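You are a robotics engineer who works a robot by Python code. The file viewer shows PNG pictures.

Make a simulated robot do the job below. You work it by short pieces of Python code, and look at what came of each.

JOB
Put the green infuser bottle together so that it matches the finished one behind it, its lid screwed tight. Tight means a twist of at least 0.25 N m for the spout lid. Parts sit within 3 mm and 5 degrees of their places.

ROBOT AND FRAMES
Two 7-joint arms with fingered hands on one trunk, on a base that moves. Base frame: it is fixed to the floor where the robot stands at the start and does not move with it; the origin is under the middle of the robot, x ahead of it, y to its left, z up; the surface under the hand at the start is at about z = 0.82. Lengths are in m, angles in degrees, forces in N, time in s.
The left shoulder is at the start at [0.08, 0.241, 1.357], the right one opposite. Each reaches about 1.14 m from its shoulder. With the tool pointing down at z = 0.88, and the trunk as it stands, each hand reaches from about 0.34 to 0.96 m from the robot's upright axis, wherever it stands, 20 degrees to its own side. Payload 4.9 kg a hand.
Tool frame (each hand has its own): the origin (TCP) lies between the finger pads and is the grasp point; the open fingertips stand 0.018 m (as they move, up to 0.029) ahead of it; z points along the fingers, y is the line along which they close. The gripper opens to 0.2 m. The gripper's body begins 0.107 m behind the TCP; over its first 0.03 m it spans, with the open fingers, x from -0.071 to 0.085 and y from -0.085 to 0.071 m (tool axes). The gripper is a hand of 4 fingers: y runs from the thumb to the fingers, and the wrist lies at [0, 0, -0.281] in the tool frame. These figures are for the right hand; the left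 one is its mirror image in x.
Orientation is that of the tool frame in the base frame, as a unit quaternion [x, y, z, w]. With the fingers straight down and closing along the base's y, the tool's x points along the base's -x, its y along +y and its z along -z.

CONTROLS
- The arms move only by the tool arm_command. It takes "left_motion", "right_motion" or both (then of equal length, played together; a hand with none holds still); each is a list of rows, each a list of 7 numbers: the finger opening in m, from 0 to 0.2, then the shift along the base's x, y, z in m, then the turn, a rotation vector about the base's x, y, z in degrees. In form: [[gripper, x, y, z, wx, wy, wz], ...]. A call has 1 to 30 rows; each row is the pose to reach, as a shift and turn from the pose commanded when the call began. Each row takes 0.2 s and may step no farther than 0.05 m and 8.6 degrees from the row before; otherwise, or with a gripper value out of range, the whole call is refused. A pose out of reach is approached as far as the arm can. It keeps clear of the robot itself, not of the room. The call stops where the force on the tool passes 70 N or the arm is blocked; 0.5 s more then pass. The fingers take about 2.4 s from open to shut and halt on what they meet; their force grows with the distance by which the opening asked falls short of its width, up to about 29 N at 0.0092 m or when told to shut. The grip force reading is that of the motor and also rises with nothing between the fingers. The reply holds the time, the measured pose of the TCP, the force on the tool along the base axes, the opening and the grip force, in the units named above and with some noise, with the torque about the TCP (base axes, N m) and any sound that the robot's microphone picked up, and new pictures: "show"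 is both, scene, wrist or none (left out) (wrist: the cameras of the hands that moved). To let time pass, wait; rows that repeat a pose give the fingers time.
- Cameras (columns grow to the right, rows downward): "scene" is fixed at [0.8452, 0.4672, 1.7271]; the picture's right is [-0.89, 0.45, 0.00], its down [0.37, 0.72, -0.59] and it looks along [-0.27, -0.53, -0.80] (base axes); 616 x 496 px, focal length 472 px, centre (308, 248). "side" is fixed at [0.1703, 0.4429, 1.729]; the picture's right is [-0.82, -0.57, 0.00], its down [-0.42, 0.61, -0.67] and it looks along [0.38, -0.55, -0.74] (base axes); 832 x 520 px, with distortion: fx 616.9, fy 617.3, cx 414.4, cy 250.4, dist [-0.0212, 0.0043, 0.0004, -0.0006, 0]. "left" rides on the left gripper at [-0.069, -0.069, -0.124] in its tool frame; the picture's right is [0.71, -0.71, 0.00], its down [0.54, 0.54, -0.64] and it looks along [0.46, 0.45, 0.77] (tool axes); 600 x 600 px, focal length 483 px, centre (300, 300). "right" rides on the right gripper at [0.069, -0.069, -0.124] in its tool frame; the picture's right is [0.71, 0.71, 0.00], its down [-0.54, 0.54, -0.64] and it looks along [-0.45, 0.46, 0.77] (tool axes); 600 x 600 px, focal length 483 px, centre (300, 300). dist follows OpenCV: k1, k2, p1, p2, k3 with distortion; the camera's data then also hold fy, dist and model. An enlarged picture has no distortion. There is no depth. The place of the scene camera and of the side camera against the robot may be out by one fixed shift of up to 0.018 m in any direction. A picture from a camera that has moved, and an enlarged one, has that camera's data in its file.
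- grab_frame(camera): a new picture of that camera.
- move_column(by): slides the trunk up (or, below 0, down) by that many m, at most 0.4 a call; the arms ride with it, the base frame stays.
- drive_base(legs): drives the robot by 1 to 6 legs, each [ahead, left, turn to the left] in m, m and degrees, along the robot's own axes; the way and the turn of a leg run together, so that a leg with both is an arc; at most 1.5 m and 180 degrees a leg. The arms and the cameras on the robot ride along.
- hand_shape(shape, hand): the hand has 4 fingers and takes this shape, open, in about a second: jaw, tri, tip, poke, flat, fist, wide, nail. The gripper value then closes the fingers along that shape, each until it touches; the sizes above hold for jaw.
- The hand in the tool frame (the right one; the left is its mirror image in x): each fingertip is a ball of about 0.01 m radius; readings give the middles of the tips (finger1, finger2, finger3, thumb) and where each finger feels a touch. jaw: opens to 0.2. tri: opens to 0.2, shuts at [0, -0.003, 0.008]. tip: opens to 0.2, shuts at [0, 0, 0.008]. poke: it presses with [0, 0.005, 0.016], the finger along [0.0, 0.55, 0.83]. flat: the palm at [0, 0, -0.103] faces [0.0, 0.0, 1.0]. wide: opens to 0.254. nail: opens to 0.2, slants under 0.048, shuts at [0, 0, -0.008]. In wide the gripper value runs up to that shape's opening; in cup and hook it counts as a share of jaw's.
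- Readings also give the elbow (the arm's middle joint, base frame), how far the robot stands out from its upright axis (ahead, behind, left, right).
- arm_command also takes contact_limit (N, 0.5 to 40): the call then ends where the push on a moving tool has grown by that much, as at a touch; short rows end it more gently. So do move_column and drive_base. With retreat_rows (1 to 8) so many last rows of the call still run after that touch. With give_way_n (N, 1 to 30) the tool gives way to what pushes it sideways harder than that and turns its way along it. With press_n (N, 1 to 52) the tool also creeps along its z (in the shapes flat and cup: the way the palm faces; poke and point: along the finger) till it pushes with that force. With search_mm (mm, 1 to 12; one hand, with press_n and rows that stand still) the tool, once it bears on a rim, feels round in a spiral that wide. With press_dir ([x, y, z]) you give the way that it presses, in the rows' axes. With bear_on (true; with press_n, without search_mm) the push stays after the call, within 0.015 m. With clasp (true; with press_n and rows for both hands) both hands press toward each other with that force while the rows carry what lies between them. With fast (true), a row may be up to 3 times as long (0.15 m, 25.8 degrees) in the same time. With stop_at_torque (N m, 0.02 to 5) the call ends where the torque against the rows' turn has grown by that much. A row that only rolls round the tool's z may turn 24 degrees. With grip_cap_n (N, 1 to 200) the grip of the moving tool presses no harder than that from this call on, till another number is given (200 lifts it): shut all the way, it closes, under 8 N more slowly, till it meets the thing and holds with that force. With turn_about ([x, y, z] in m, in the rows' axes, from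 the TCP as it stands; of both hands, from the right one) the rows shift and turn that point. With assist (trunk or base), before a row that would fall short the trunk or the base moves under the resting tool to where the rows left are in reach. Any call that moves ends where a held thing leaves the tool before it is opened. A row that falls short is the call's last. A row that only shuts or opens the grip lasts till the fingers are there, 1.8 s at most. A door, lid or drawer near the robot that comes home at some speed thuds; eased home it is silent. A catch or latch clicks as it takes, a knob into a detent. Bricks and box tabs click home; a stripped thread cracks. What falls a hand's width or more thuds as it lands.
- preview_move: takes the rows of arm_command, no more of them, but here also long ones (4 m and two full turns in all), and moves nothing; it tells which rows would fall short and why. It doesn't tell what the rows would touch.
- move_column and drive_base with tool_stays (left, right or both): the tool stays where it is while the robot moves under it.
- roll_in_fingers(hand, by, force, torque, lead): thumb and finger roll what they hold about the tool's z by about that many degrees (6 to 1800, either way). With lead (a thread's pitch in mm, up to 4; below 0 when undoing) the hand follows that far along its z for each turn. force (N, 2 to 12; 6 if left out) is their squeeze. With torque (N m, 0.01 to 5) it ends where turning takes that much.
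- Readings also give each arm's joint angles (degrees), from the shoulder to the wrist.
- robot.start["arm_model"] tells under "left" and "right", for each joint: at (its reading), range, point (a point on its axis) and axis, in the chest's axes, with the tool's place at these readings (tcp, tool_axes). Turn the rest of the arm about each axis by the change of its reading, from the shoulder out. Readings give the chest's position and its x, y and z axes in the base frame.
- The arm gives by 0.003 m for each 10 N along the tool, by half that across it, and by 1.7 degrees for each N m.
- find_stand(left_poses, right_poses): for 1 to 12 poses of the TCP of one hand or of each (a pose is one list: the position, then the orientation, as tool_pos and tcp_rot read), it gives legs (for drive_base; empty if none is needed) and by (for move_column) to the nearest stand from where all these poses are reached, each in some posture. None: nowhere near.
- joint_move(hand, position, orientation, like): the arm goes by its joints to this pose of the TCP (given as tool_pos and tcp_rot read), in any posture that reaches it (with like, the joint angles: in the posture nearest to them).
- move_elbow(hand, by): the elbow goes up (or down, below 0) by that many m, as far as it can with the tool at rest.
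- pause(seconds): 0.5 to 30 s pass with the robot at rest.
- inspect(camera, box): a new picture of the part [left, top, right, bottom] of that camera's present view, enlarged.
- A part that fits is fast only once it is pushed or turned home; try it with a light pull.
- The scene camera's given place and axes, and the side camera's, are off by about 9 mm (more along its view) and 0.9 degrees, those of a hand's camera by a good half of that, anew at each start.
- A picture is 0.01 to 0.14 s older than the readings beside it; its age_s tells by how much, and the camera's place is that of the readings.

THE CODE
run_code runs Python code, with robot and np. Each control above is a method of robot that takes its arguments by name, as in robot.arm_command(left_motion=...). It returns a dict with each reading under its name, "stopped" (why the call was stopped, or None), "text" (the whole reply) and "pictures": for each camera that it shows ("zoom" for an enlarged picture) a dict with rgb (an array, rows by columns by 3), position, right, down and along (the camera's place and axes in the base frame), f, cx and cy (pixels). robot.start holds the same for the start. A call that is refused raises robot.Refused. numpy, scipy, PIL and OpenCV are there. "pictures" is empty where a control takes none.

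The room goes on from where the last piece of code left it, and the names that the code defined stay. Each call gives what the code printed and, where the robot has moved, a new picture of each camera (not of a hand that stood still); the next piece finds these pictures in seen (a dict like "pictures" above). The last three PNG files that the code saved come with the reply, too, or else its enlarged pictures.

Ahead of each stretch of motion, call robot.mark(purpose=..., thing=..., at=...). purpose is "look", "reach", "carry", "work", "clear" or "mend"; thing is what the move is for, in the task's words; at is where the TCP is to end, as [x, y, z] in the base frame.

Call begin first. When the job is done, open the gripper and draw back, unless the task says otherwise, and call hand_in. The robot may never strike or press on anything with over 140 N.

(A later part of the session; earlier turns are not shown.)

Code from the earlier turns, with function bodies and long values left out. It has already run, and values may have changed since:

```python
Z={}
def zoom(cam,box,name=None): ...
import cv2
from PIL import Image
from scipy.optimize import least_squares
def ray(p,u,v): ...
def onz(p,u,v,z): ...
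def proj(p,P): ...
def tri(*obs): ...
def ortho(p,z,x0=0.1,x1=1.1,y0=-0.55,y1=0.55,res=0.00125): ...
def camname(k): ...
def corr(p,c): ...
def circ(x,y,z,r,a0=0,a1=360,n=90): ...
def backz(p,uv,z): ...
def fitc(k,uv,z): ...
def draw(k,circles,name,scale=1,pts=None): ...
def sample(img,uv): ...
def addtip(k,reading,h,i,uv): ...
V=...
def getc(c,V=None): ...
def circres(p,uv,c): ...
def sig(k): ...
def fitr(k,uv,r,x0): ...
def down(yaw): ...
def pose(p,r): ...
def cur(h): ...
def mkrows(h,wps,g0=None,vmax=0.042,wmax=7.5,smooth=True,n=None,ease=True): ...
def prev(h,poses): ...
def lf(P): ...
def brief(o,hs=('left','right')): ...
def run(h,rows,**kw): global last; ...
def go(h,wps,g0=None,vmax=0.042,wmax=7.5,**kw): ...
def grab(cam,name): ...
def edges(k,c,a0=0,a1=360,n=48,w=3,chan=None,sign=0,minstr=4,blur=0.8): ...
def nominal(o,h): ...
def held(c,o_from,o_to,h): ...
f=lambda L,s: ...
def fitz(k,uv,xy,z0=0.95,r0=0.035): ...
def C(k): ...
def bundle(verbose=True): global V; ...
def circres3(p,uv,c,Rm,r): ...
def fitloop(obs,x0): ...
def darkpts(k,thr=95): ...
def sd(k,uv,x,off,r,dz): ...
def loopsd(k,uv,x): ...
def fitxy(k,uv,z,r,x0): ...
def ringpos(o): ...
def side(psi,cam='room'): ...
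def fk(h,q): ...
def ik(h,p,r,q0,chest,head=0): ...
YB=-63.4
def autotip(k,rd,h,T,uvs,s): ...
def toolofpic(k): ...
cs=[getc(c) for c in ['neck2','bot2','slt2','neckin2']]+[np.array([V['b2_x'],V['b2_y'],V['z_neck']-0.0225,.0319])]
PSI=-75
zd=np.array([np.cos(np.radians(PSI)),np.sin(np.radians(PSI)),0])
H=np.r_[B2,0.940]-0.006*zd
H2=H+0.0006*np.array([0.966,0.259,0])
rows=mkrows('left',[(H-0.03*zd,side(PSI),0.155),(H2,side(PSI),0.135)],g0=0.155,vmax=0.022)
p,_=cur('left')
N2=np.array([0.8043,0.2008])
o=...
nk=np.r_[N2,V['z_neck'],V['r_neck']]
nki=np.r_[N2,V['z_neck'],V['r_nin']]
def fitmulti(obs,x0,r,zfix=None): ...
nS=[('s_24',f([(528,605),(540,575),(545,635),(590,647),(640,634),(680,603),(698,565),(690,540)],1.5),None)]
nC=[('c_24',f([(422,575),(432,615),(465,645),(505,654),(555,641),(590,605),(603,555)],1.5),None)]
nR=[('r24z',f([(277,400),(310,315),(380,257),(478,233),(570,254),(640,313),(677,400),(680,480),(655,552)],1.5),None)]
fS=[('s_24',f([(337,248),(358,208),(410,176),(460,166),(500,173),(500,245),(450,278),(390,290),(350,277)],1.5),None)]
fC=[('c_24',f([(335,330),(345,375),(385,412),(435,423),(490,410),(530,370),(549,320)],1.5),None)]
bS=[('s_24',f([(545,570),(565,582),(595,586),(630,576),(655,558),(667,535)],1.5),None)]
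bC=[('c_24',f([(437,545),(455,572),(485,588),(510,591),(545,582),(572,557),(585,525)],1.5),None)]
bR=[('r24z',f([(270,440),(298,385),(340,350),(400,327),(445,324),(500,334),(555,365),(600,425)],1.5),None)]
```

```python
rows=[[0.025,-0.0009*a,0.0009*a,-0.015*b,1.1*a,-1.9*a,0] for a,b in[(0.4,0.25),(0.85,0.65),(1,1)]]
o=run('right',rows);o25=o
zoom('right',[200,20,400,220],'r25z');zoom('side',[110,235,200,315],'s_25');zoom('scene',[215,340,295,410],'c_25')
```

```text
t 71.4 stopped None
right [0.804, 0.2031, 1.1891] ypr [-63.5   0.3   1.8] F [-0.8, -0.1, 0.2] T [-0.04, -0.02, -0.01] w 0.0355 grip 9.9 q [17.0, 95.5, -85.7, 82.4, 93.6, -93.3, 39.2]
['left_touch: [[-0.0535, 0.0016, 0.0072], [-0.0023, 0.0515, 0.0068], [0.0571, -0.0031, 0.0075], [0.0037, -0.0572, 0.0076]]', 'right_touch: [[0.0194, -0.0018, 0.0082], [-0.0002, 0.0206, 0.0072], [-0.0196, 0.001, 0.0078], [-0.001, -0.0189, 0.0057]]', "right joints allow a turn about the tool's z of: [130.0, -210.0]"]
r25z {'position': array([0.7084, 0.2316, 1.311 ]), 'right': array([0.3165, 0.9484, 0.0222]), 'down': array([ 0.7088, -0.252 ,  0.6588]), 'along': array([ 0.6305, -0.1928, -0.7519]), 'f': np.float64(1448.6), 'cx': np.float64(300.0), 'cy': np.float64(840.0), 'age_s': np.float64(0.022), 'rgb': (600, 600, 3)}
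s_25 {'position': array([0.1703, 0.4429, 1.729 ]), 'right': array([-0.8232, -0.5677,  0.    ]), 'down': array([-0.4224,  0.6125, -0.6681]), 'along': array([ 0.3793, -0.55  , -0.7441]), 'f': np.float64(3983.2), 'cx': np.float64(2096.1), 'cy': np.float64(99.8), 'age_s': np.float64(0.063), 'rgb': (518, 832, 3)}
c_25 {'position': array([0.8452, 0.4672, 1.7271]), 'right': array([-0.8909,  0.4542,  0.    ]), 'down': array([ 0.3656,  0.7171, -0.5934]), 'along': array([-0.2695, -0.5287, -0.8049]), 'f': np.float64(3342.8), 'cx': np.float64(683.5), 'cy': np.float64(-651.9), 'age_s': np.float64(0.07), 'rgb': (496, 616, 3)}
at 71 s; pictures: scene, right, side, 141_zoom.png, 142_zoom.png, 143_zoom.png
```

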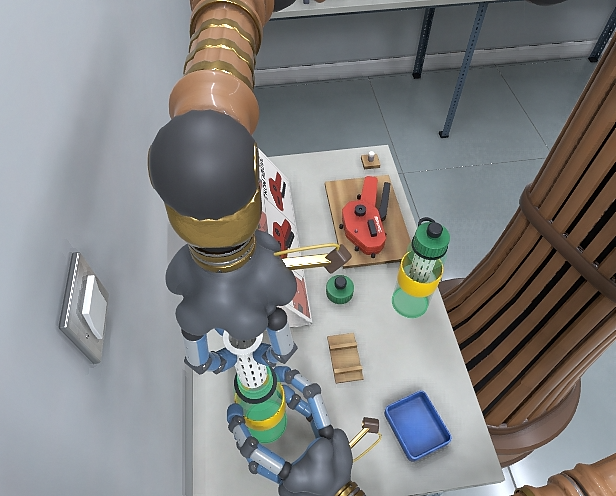

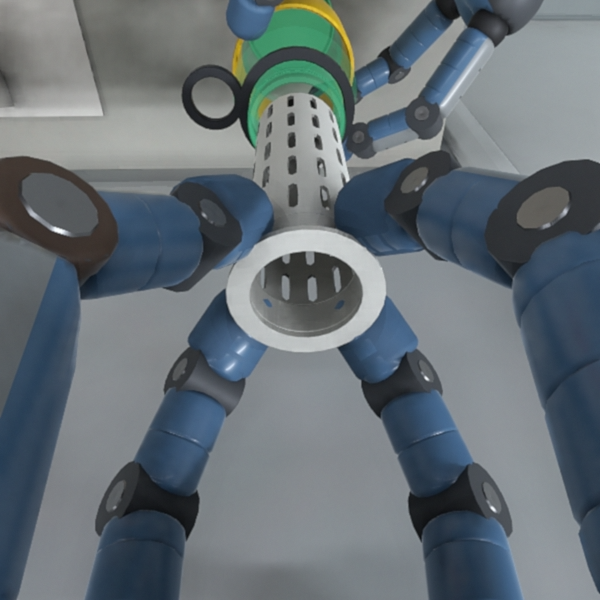

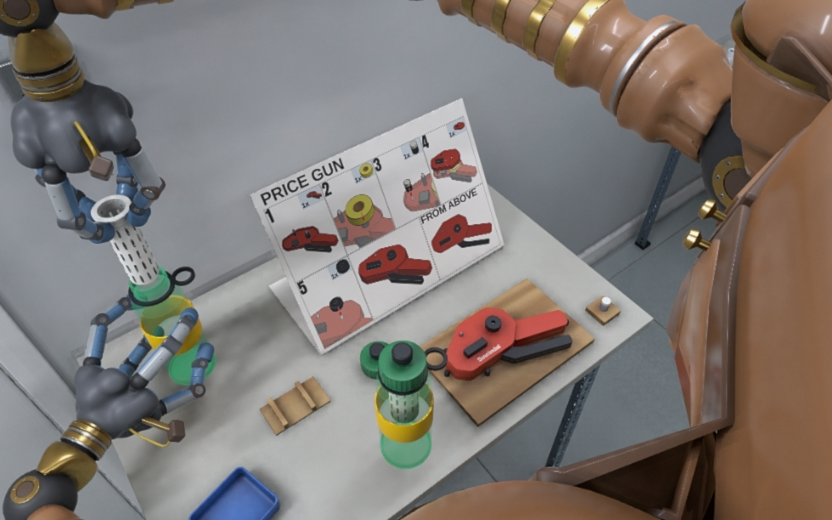

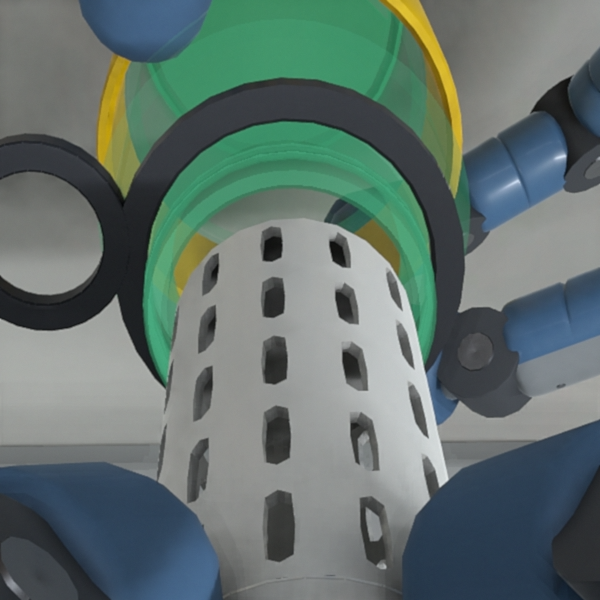

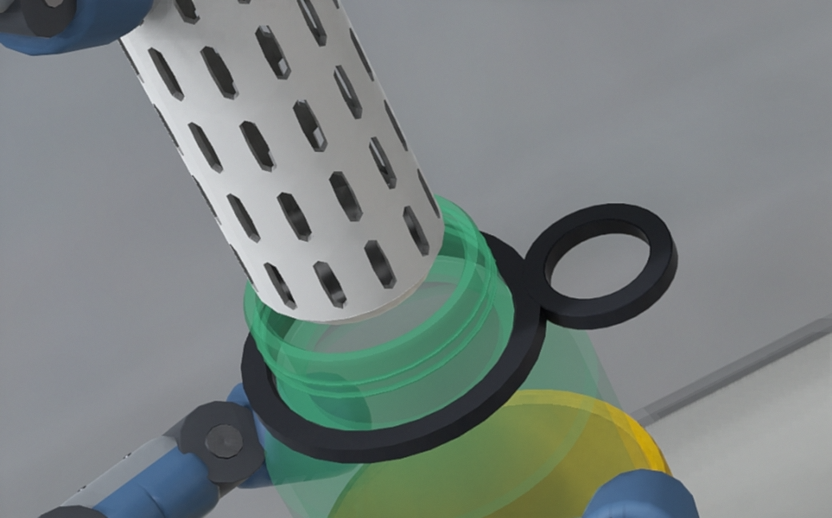

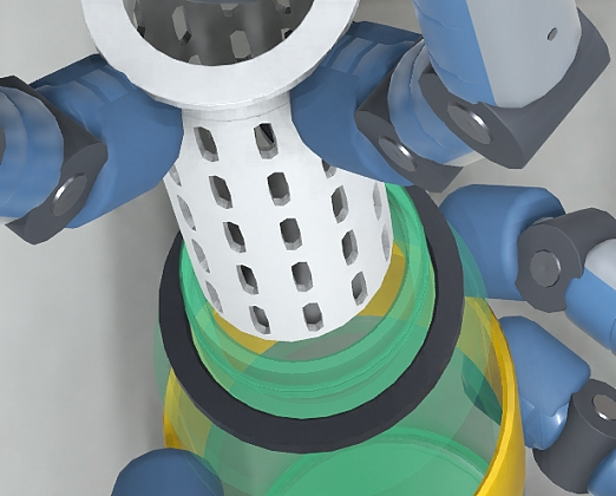

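```python
zs=[0.004,0.008,0.013]+list(np.arange(0.023,0.104,0.01))+[0.108,0.111,0.1135]
rows=[[0.025,-0.0004,0,-float(z),0,0,0] for z in zs]
o=run('right',rows,contact_limit=4);o26=o;brief(o,('left',))
zoom('right',[170,100,430,360],'r26z');zoom('side',[100,235,210,335],'s_26')
```

```text
t 77.1 stopped stopped in row 15 (right hand): the force on the tool changed by as much as was asked; the commanded pose now lies on the row's line, as far along as the tool got
right [0.8028, 0.2029, 1.0761] ypr [-63.5   0.2   1.8] F [1.1, -0.1, 0.6] T [-0.06, -0.04, -0.02] w 0.0351 grip 9.9 q [17.4, 89.1, -91.6, 83.7, 88.0, -86.7, 39.9]
['left_touch: [[-0.0539, 0.0024, 0.0072], [-0.0018, 0.0529, 0.0069], [0.0565, -0.0023, 0.007], [0.0034, -0.0581, 0.0083]]', 'right_touch: [[0.0213, 0.0001, 0.008], [0.0002, 0.0211, 0.008], [-0.02, 0.0013, 0.009], [-0.0014, -0.0197, 0.0059]]', "right joints allow a turn about the tool's z of: [130.0, -210.0]", "stopped in row 15 (right hand): the force on the tool changed by as much as was asked; the commanded pose now lies on the row's line, as far along as the tool got"]
t 77.1 stopped stopped in row 15 (right hand): the force on the tool changed by as much as was asked; the commanded pose now lies on the row's line, as far along as the tool got
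left [0.8036, 0.2099, 0.9402] ypr [-164.9  -45.3   90.1] F [-0.8, -0.1, 0.0] T [0.0, 0.0, -0.02] w 0.1037 grip 20.5 q [49.8, 28.5, -67.6, 75.8, 117.6, -60.9, -47.6]
['left_touch: [[-0.0539, 0.0024, 0.0072], [-0.0018, 0.0529, 0.0069], [0.0565, -0.0023, 0.007], [0.0034, -0.0581, 0.0083]]', 'right_touch: [[0.0213, 0.0001, 0.008], [0.0002, 0.0211, 0.008], [-0.02, 0.0013, 0.009], [-0.0014, -0.0197, 0.0059]]', "right joints allow a turn about the tool's z of: [130.0, -210.0]", "stopped in row 15 (right hand): the force on the tool changed by as much as was asked; the commanded pose now lies on the row's line, as far along as the tool got"]
r26z {'position': array([0.7073, 0.2322, 1.1993]), 'right': array([0.318 , 0.9478, 0.0247]), 'down': array([ 0.708 , -0.2547,  0.6587]), 'along': array([ 0.6306, -0.192 , -0.752 ]), 'f': np.float64(1114.3), 'cx': np.float64(300.0), 'cy': np.float64(461.5), 'age_s': np.float64(0.05), 'rgb': (600, 600, 3)}
s_26 {'position': array([0.1703, 0.4429, 1.729 ]), 'right': array([-0.8232, -0.5677,  0.    ]), 'down': array([-0.4224,  0.6125, -0.6681]), 'along': array([ 0.3793, -0.55  , -0.7441]), 'f': np.float64(3183.8), 'cx': np.float64(1759.1), 'cy': np.float64(80.2), 'age_s': np.float64(0.092), 'rgb': (518, 832, 3)}
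at 77 s; pictures: scene, right, side, 146_zoom.png, 147_zoom.png
```

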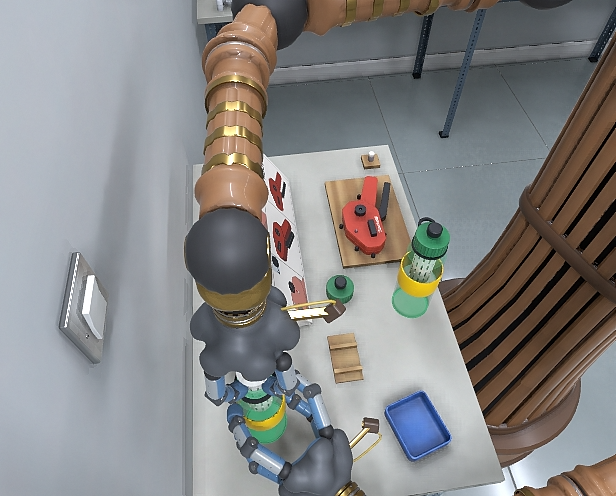

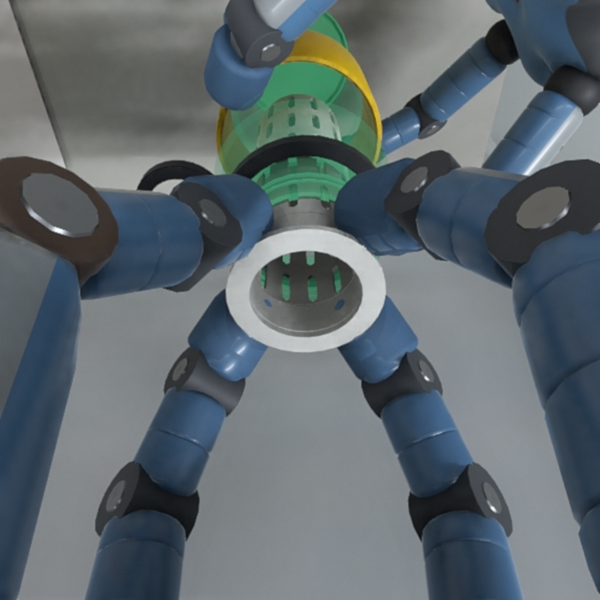

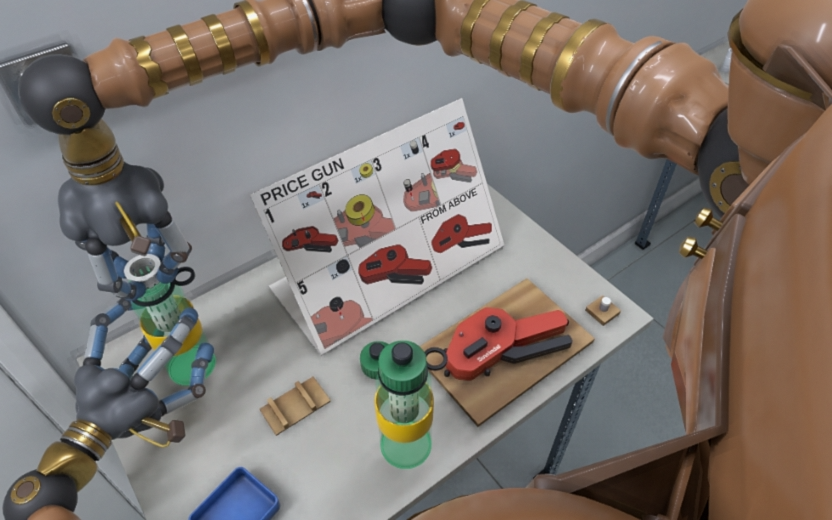

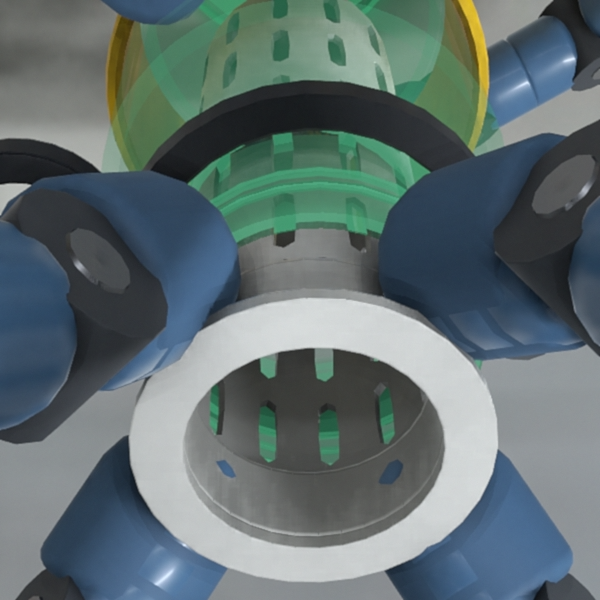

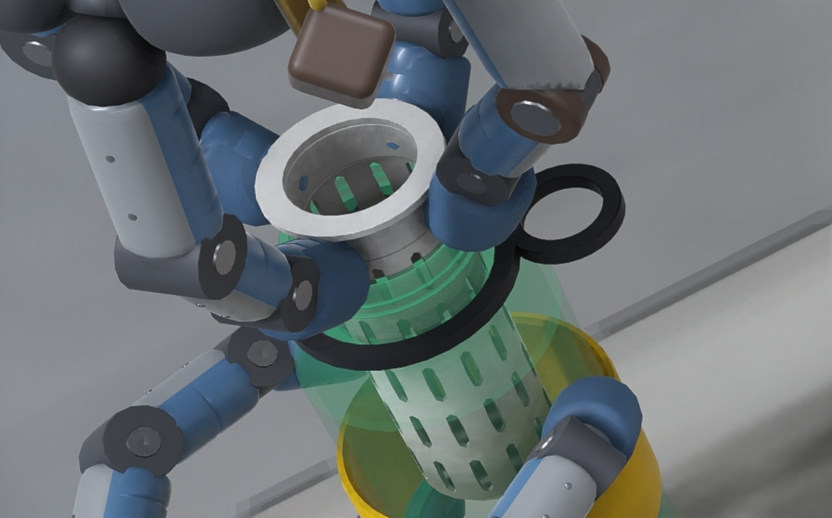

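```python
robot.mark(purpose='clear',thing='infuser basket',at=[0.79,0.19,1.115])
rows=[[0.040,0,0,0,0,0,0],[0.044,0,0,-0.001,0,0,0],[0.048,0,0,-0.002,0,0,0],[0.053,0,0,-0.003,0,0,0],[0.07,0,0,-0.003,0,0,0]]
rows+=[[0.072,0,0,0.008,-0.4,0.7,0],[0.075,-0.003,-0.002,0.025,-0.8,1.4,0],[0.08,-0.012,-0.01,0.04,-1.1,1.9,2]]
o=run('right',rows);o27=o;brief(o,('left',))
zoom('right',[170,60,430,320],'r27z');zoom('side',[110,245,210,335],'s_27')
```

```text
t 80.5 stopped None
right [0.7921, 0.1929, 1.1174] ypr [-61.4  -0.   -0.3] F [0.6, -1.0, 0.1] T [0.01, 0.03, -0.02] w 0.0794 grip 0.1 q [18.1, 91.1, -88.8, 84.7, 90.9, -91.3, 38.1]
['left_touch: [[-0.0536, 0.002, 0.0072], [-0.002, 0.0515, 0.0063], [0.057, -0.0036, 0.0072], [0.0028, -0.0571, 0.007]]', "right joints allow a turn about the tool's z of: [130.0, -210.0]"]
t 80.5 stopped None
left [0.8037, 0.2097, 0.9403] ypr [-164.9  -45.3   90.1] F [0.5, -1.0, 0.8] T [0.02, 0.01, 0.05] w 0.1011 grip 19.7 q [49.8, 28.5, -67.6, 75.8, 117.6, -60.9, -47.5]
['left_touch: [[-0.0536, 0.002, 0.0072], [-0.002, 0.0515, 0.0063], [0.057, -0.0036, 0.0072], [0.0028, -0.0571, 0.007]]', "right joints allow a turn about the tool's z of: [130.0, -210.0]"]
r27z {'position': array([0.6986, 0.2202, 1.2415]), 'right': array([ 2.852e-01,  9.585e-01, -1.000e-04]), 'down': array([ 0.7353, -0.2187,  0.6416]), 'along': array([ 0.6149, -0.1831, -0.7671]), 'f': np.float64(1114.3), 'cx': np.float64(300.0), 'cy': np.float64(553.8), 'age_s': np.float64(0.052), 'rgb': (600, 600, 3)}
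s_27 {'position': array([0.1703, 0.4429, 1.729 ]), 'right': array([-0.8232, -0.5677,  0.    ]), 'down': array([-0.4224,  0.6125, -0.6681]), 'along': array([ 0.3793, -0.55  , -0.7441]), 'f': np.float64(3540.6), 'cx': np.float64(1880.5), 'cy': np.float64(31.2), 'age_s': np.float64(0.06), 'rgb': (518, 832, 3)}
at 81 s; pictures: scene, right, side, 150_zoom.png, 151_zoom.png
```

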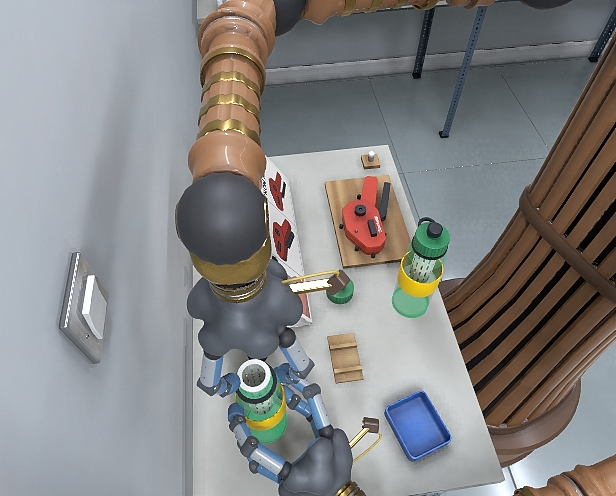

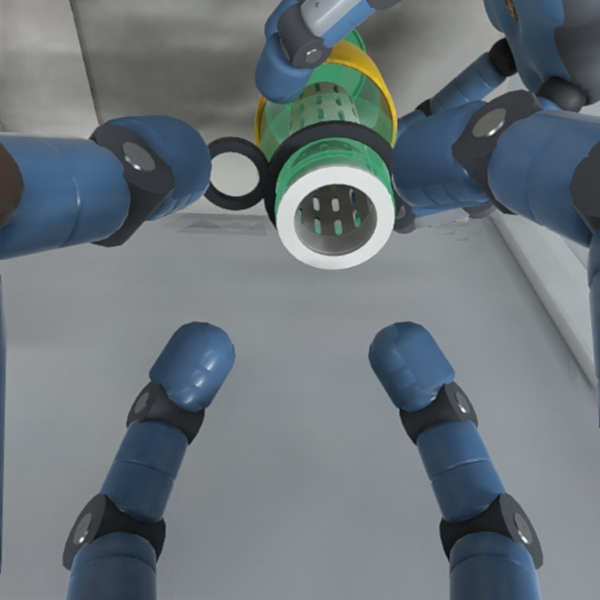

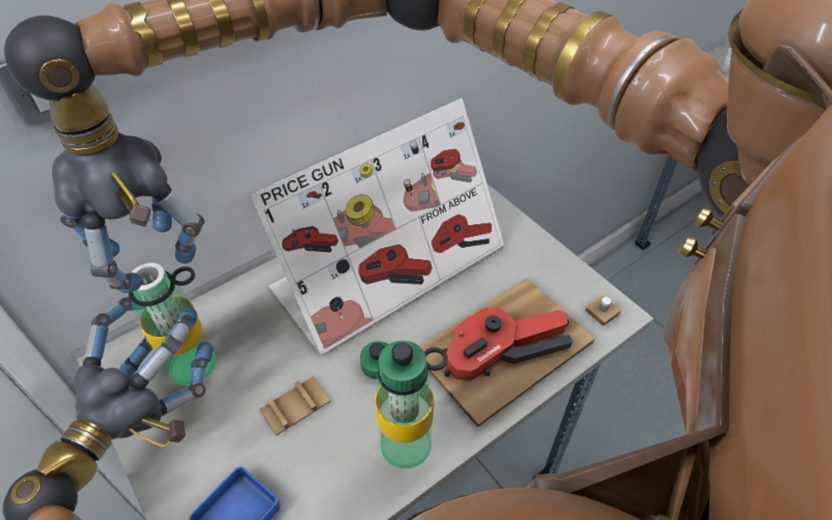

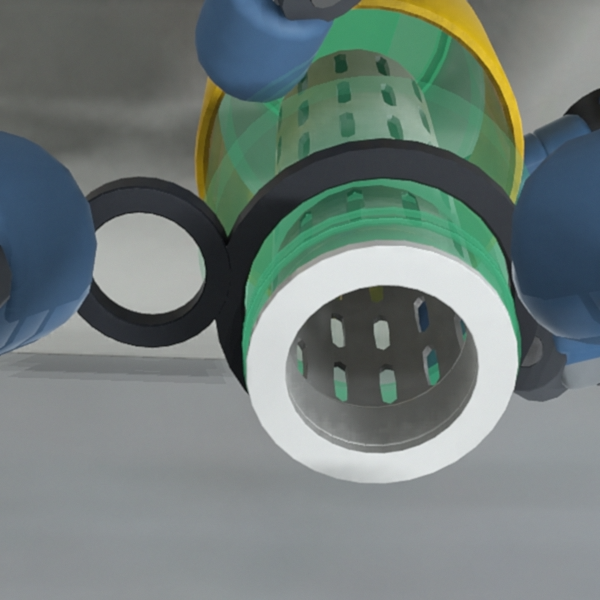

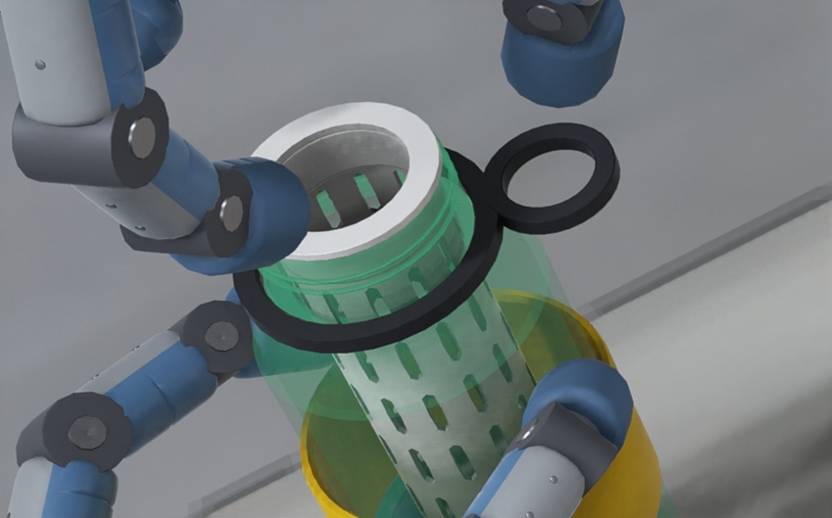

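```python
LD=np.array([V['lid_x'],V['lid_y']]);YD=26.6
robot.mark(purpose='reach',thing='spout lid',at=[float(LD[0]),float(LD[1]),0.846])
o=go('right',[([0.68,0.115,1.11],down(-20),0.084),([0.575,0.04,1.02],down(YD),0.084),([*LD,0.895],down(YD),0.084)],g0=0.08,vmax=0.036);o28=o;brief(o,('left',))
grab('right','r28');zoom('right',[200,110,400,310],'r28z')
draw('r28z',[getc('lid_top'),getc('lid_top')*[1,1,0,1]+[0,0,V['z_tab'],0]],'a.png',1.4)
zoom('side',[110,245,210,335],'s_28');zoom('scene',[220,340,295,410],'c_28')
```

```text
t 84.7 stopped None
right [0.5462, 0.0195, 0.8943] ypr [26.7 -0.1  0.2] F [1.0, -0.3, -0.2] T [-0.01, 0.0, 0.02] w 0.0831 grip 0.0 q [49.7, 78.1, -114.2, 127.8, 65.4, -78.7, -33.7]
['left_touch: [[-0.0531, 0.0026, 0.0075], [-0.0015, 0.0511, 0.0075], [0.0575, -0.0033, 0.0074], [0.0026, -0.0568, 0.0073]]', "right joints allow a turn about the tool's z of: [230.0, -160.0]"]
t 84.7 stopped None
left [0.8047, 0.2088, 0.9406] ypr [-164.8  -45.4   90.1] F [0.9, 0.6, -1.1] T [0.0, -0.04, 0.01] w 0.1011 grip 20.4 q [49.6, 28.6, -67.4, 75.6, 117.7, -60.9, -47.6]
['left_touch: [[-0.0531, 0.0026, 0.0075], [-0.0015, 0.0511, 0.0075], [0.0575, -0.0033, 0.0074], [0.0026, -0.0568, 0.0073]]', "right joints allow a turn about the tool's z of: [230.0, -160.0]"]
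r28z {'position': array([ 0.515 , -0.075 ,  1.0189]), 'right': array([-0.9501,  0.312 ,  0.0049]), 'down': array([0.2411, 0.7239, 0.6464]), 'along': array([ 0.1982,  0.6153, -0.763 ]), 'f': np.float64(1448.6), 'cx': np.float64(300.0), 'cy': np.float64(570.0), 'age_s': np.float64(0.046), 'rgb': (600, 600, 3)}
s_28 {'position': array([0.1703, 0.4429, 1.729 ]), 'right': array([-0.8232, -0.5677,  0.    ]), 'down': array([-0.4224,  0.6125, -0.6681]), 'along': array([ 0.3793, -0.55  , -0.7441]), 'f': np.float64(3540.6), 'cx': np.float64(1880.5), 'cy': np.float64(31.2), 'age_s': np.float64(0.088), 'rgb': (518, 832, 3)}
c_28 {'position': array([0.8452, 0.4672, 1.7271]), 'right': array([-0.8909,  0.4542,  0.    ]), 'down': array([ 0.3656,  0.7171, -0.5934]), 'along': array([-0.2695, -0.5287, -0.8049]), 'f': np.float64(3342.8), 'cx': np.float64(665.8), 'cy': np.float64(-651.9), 'age_s': np.float64(0.095), 'rgb': (496, 616, 3)}
at 85 s; pictures: scene, right, side, a.png
```

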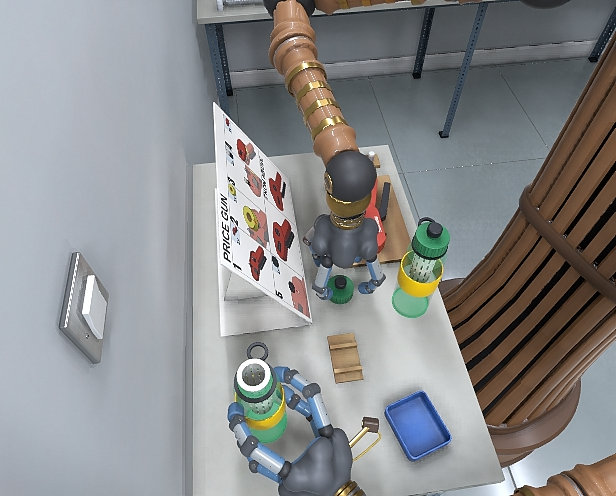

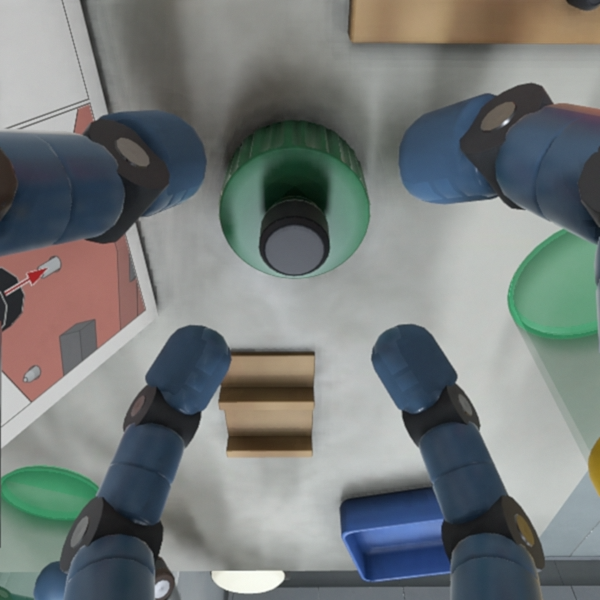

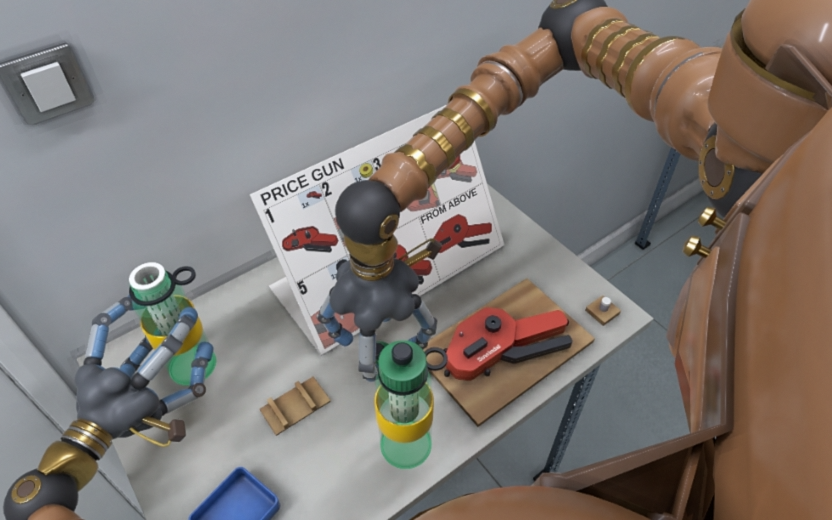

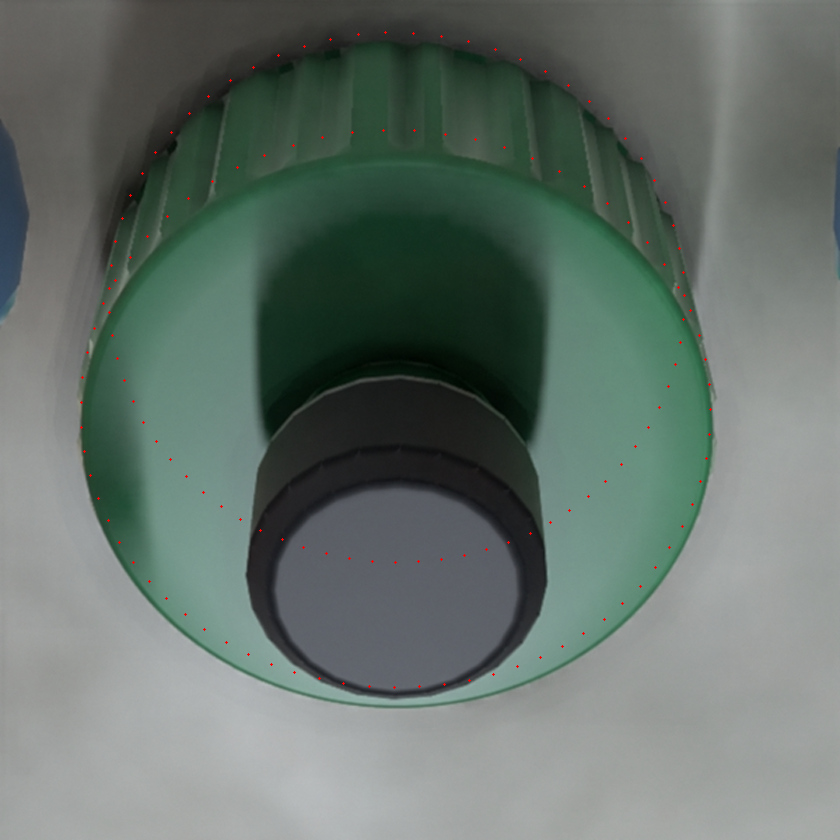

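```python
Lg=LD+[0.0003,0.001]
rows=mkrows('right',[([*Lg,0.868],down(YD),0.082),([*Lg,0.8462],down(YD),0.076)],g0=0.084,vmax=0.016)
rows+=[[0.04]+rows[-1][1:]]
o=run('right',rows,grip_cap_n=22);o29=o;print(o['right_fingertips'])
zoom('right',[150,130,450,430],'r29z')
Image.fromarray(Z['s_28']['rgb']).save('b.png');Image.fromarray(Z['c_28']['rgb']).save('c.png');Image.fromarray(Z['r29z']['rgb']).save('a.png')
```

```text
t 87.3 stopped None
right [0.5497, 0.0205, 0.8455] ypr [26.7 -0.1  0.2] F [0.6, -0.3, 0.1] T [0.04, 0.0, -0.01] w 0.0567 grip 21.6 q [48.9, 74.7, -118.1, 123.3, 61.0, -76.2, -35.0]
['left_touch: [[-0.0532, 0.0019, 0.0075], [-0.0022, 0.0525, 0.0068], [0.0573, -0.0028, 0.0068], [0.0036, -0.0562, 0.0073]]', 'right_touch: [[0.029, 0.0003, 0.007], [-0.0006, 0.0289, 0.0071], [-0.0281, -0.0009, 0.0071], [0.0008, -0.0293, 0.0068]]', "right joints allow a turn about the tool's z of: [240.0, -160.0]"]
[[0.0358, 0.0006, 0.007], [0.0003, 0.0363, 0.0069], [-0.0356, -0.0014, 0.007], [0.0003, -0.0363, 0.0071]]
r29z {'position': array([ 0.5194, -0.0716,  0.9693]), 'right': array([-0.9495,  0.3138,  0.0048]), 'down': array([0.2424, 0.7238, 0.646 ]), 'along': array([ 0.1992,  0.6145, -0.7633]), 'f': np.float64(965.7), 'cx': np.float64(300.0), 'cy': np.float64(340.0), 'age_s': np.float64(0.035), 'rgb': (600, 600, 3)}
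at 87 s; pictures: scene, right, side, b.png, c.png, a.png
```

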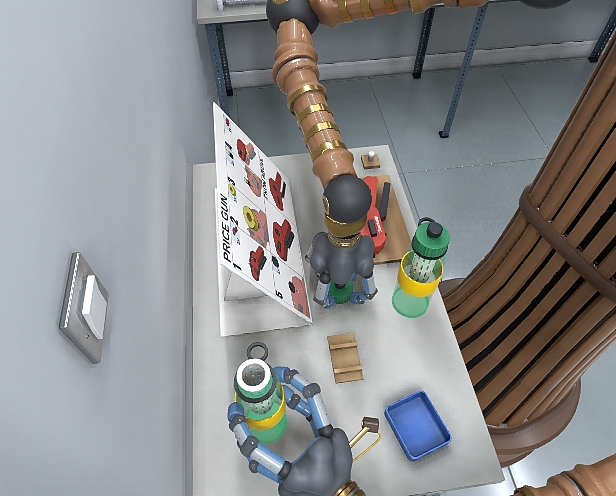

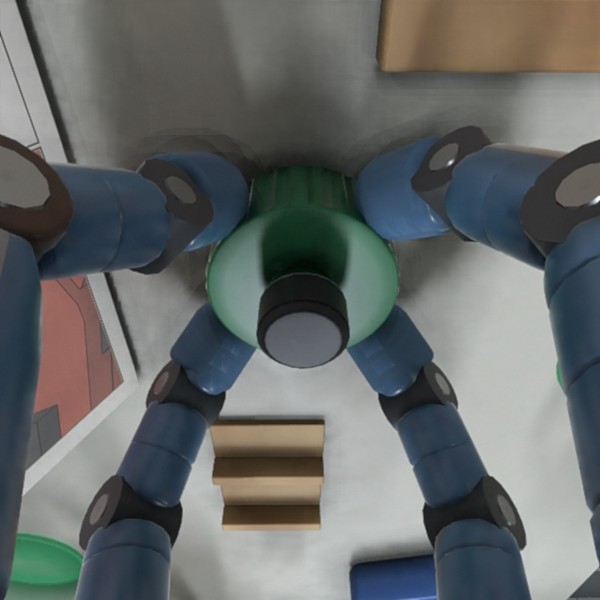

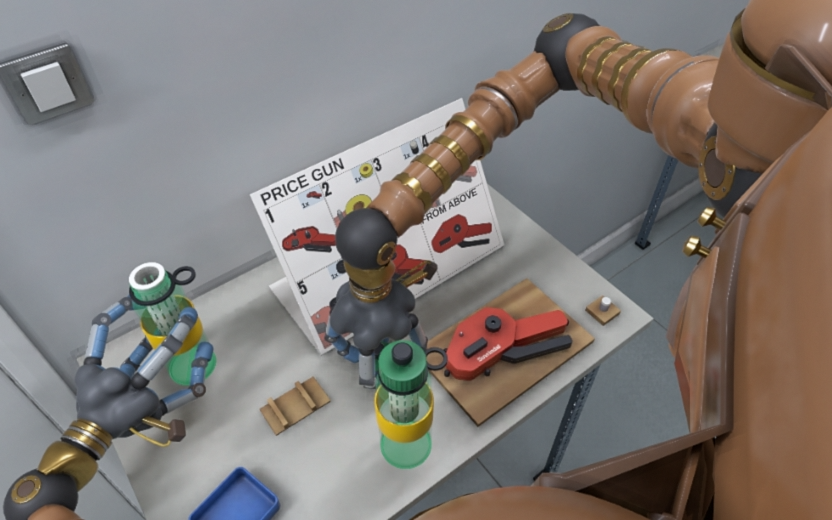

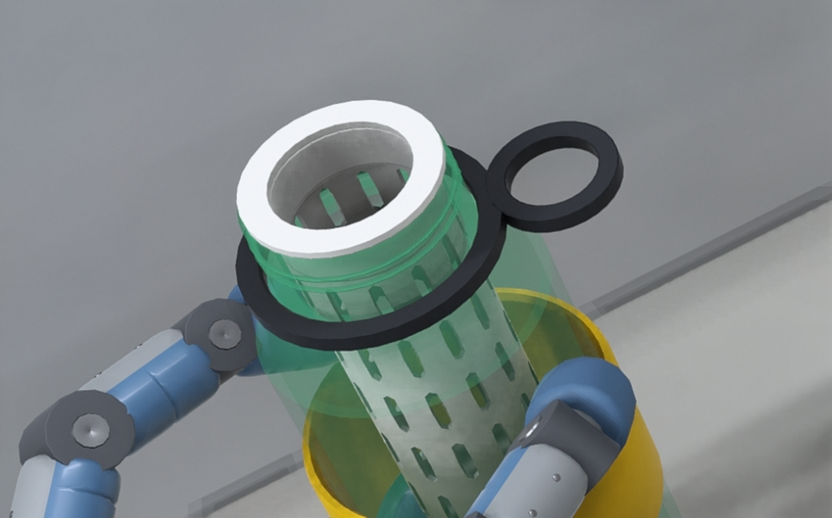

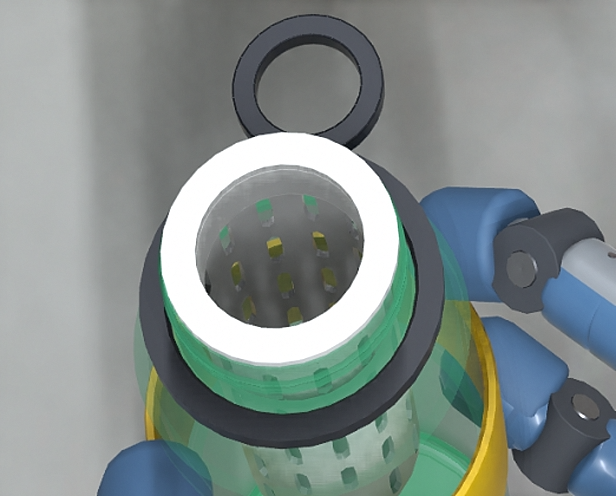

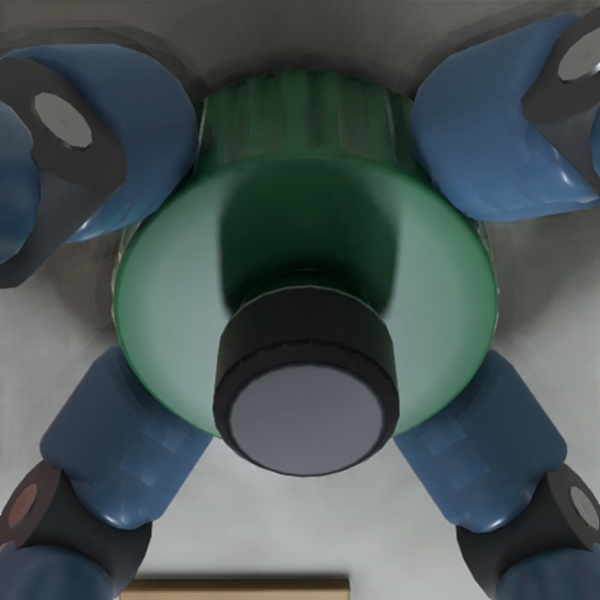

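```python
flS=[('s_28',[(237,200),(255,155),(305,115),(370,100),(420,112),(444,150),(425,200),(375,238),(310,254),(260,240)],None)]
flC=[('c_28',[(160,255),(178,190),(225,146),(285,131),(350,150),(390,195),(398,245),(375,310),(325,350),(270,360),(205,338),(172,300)],None)]
fl,_=fitmulti(flS+flC,[.804,.202,1.061],.024);print('flange',fl,_)
N3=fl[:2];Y0=80
robot.mark(purpose='carry',thing='spout lid',at=[float(N3[0]),float(N3[1]),1.07])
p,_=cur('right')
o=go('right',[([p[0]+0.002,p[1]+0.002,0.90],down(YD),0.04),([0.585,0.055,1.02],down(YD+8),0.04),([0.67,0.125,1.112],down(55),0.04),([0.76,0.18,1.122],down(Y0),0.04),([*N3,1.096],down(Y0),0.04)],g0=0.04,vmax=0.034);o30=o;brief(o,('left',))
zoom('right',[170,90,430,350],'r30z');zoom('side',[105,225,215,330],'s_30');zoom('scene',[210,335,300,415],'c_30')
for k in['r30z','s_30','c_30']: Image.fromarray(Z[k]['rgb']).save(k+'.png')
```

```text
flange [0.8043 0.2017 1.0632] 0.8
t 91.3 stopped None
right [0.8043, 0.2049, 1.0982] ypr [79.7  0.2 -0. ] F [0.6, -0.1, 0.3] T [-0.01, -0.02, 0.01] w 0.0567 grip 22.0 q [15.9, 90.5, -90.7, 81.2, 90.3, -89.4, -104.4]
['left_touch: [[-0.0544, 0.0021, 0.0083], [-0.0019, 0.0517, 0.0071], [0.0568, -0.0032, 0.0065], [0.0031, -0.0567, 0.0076]]', 'right_touch: [[0.0287, -0.0018, 0.0064], [-0.0013, 0.0288, 0.0071], [-0.028, -0.0002, 0.0071], [0.0011, -0.0303, 0.0073]]', "right joints allow a turn about the tool's z of: [280.0, -60.0]"]
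t 91.3 stopped None
left [0.8025, 0.2091, 0.9398] ypr [-164.9  -45.1   90.2] F [0.1, -0.5, -0.8] T [0.05, -0.08, 0.0] w 0.1004 grip 19.9 q [49.9, 28.6, -67.8, 75.8, 117.8, -60.8, -47.7]
['left_touch: [[-0.0544, 0.0021, 0.0083], [-0.0019, 0.0517, 0.0071], [0.0568, -0.0032, 0.0065], [0.0031, -0.0567, 0.0076]]', 'right_touch: [[0.0287, -0.0018, 0.0064], [-0.0013, 0.0288, 0.0071], [-0.028, -0.0002, 0.0071], [0.0011, -0.0303, 0.0073]]', "right joints allow a turn about the tool's z of: [280.0, -60.0]"]
r30z {'position': array([0.8599, 0.1248, 1.2214]), 'right': array([-8.236e-01, -5.671e-01,  5.000e-04]), 'down': array([-0.4348,  0.6321,  0.6413]), 'along': array([-0.364 ,  0.5281, -0.7672]), 'f': np.float64(1114.3), 'cx': np.float64(300.0), 'cy': np.float64(484.6), 'age_s': np.float64(0.034), 'rgb': (600, 600, 3)}
s_30 {'position': array([0.1703, 0.4429, 1.729 ]), 'right': array([-0.8232, -0.5677,  0.    ]), 'down': array([-0.4224,  0.6125, -0.6681]), 'along': array([ 0.3793, -0.55  , -0.7441]), 'f': np.float64(3032.3), 'cx': np.float64(1670.5), 'cy': np.float64(125.7), 'age_s': np.float64(0.076), 'rgb': (518, 832, 3)}
c_30 {'position': array([0.8452, 0.4672, 1.7271]), 'right': array([-0.8909,  0.4542,  0.    ]), 'down': array([ 0.3656,  0.7171, -0.5934]), 'along': array([-0.2695, -0.5287, -0.8049]), 'f': np.float64(2924.9), 'cx': np.float64(636.6), 'cy': np.float64(-539.4), 'age_s': np.float64(0.082), 'rgb': (496, 616, 3)}
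at 91 s; pictures: scene, right, side, r30z.png, s_30.png, c_30.png
```

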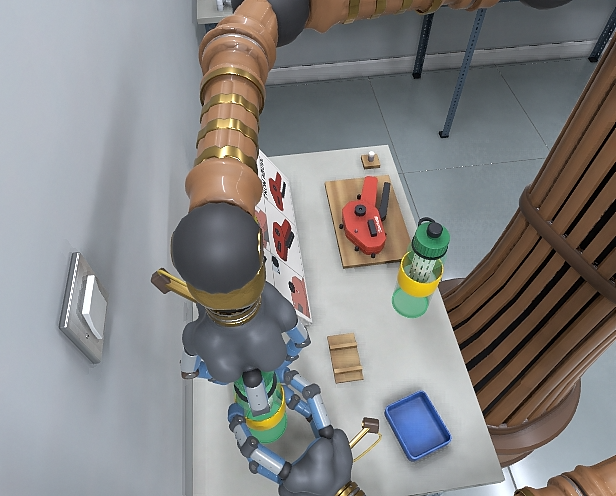

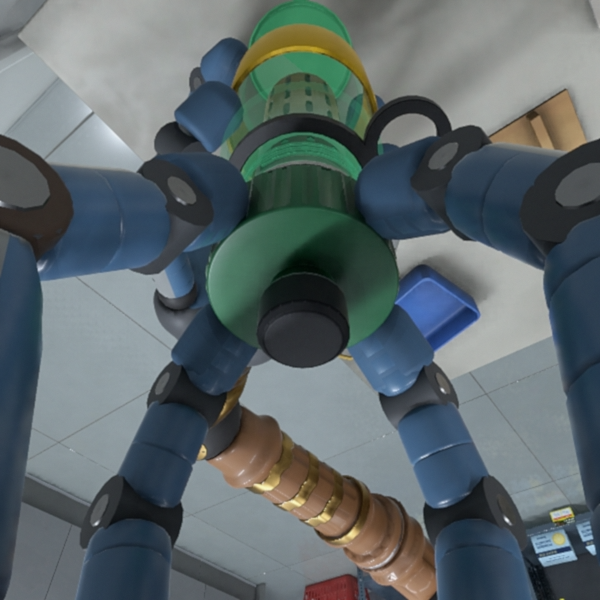

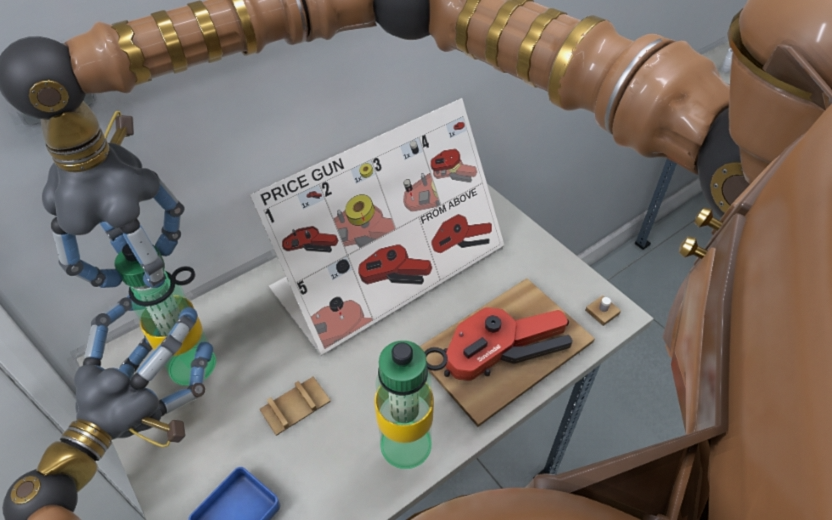

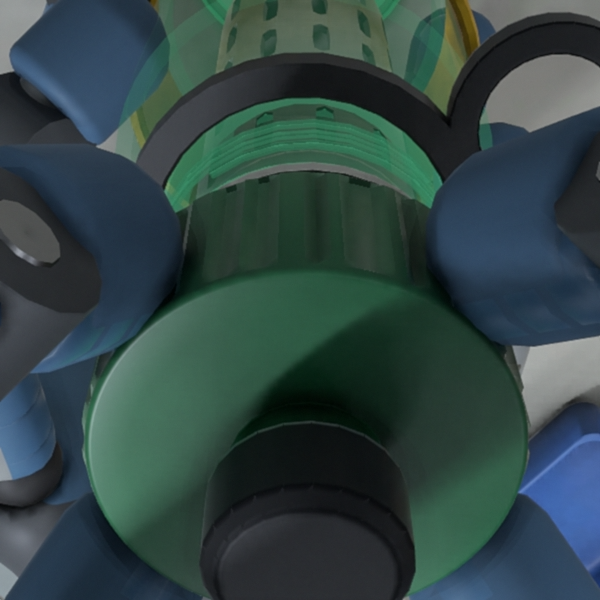

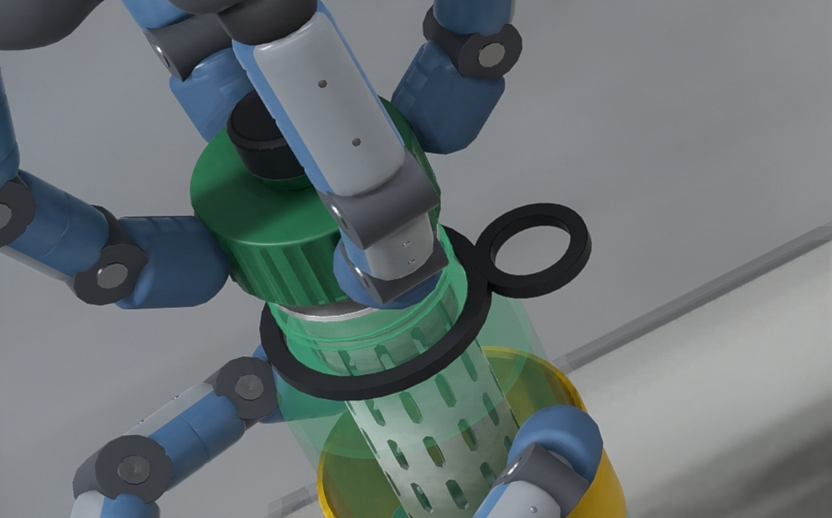

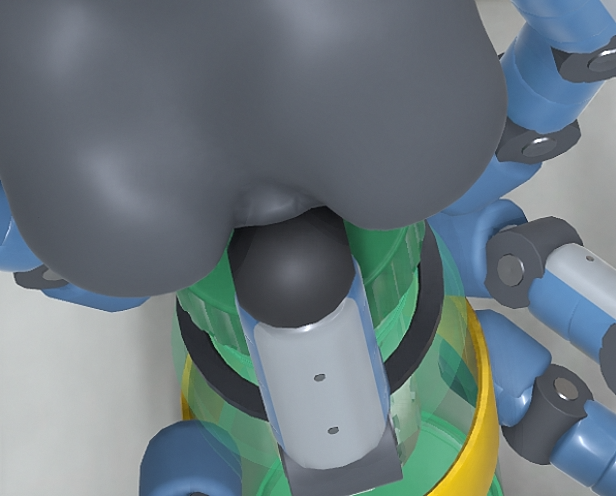

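```python
lidR=[('r30z',[(88,425),(105,360),(160,305),(230,276),(310,266),(390,276),(455,305),(508,360),(527,430),(518,495),(100,495),(160,570),(455,572)],None)]
lidS=[('s_30',[(191,190),(200,158),(220,135),(203,222),(235,240),(280,244),(330,234),(400,110),(385,99)],None)]
print('lid top',fitmulti(lidR+lidS,[.804,.204,1.102],.0294))
print('lid top hand',fitmulti(lidR,[.804,.204,1.102],.0294))
lbR=[('r30z',[(190,202),(240,178),(300,170),(360,177),(420,200)],None)];lbS=[('s_30',[(232,275),(255,296),(290,305),(330,305)],None)]
print('lid bot',fitmulti(lbR+lbS,[.804,.204,1.076],.0294))
fR=[('r30z',[(205,182),(250,163),(305,155),(360,163),(405,184)],None)];fS=[('s_30',[(283,308),(305,317),(335,319),(365,313)],None)]
print('flange low edge',fitmulti(fR+fS,[.804,.202,1.061],.024))
loR=[('r30z',[(140,165),(175,110),(235,73),(305,62),(375,73),(425,102)],None)];loS=[('s_30',[(261,325),(272,358),(305,382),(355,388),(410,372),(460,332),(487,285),(470,243)],None)]
print('loop top outer',fitmulti(loR+loS,[.804,.202,1.038],.0318))
zoom('side',[110,245,210,335],'s_30b')
a=Z['s_28']['rgb'].astype(float).mean(2);b=Z['s_30b']['rgb'].astype(float).mean(2)
print('loop shift since flange fit (px)',cv2.phaseCorrelate(a[110:245,500:640].copy(),b[110:245,500:640].copy()))
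draw('s_30',[np.r_[N3,1.0632,.024],np.r_[N3,1.038,.0318],np.r_[N3,1.102,.0294]],'a.png',1.4);draw('r30z',[np.r_[N3,1.0612,.024],np.r_[N3,1.038,.0318],np.r_[N3,1.102,.0294]],'b.png',1.4)
```

```text
lid top (array([0.8042, 0.2041, 1.1025]), 2.8)
lid top hand (array([0.8043, 0.204 , 1.1026]), 3.2)
lid bot (array([0.8045, 0.2042, 1.0764]), 1.2)
flange low edge (array([0.8053, 0.2031, 1.0617]), 2.5)
loop top outer (array([0.8044, 0.204 , 1.0414]), 1.7)
s_30b {'position': array([0.1703, 0.4429, 1.729 ]), 'right': array([-0.8232, -0.5677,  0.    ]), 'down': array([-0.4224,  0.6125, -0.6681]), 'along': array([ 0.3793, -0.55  , -0.7441]), 'f': np.float64(3540.6), 'cx': np.float64(1880.5), 'cy': np.float64(31.2), 'age_s': np.float64(0.076), 'rgb': (518, 832, 3)}
loop shift since flange fit (px) ((-2.944678123542147, 0.9031680214944089), 0.6938800070657953)
at 91 s; pictures: a.png, b.png
```

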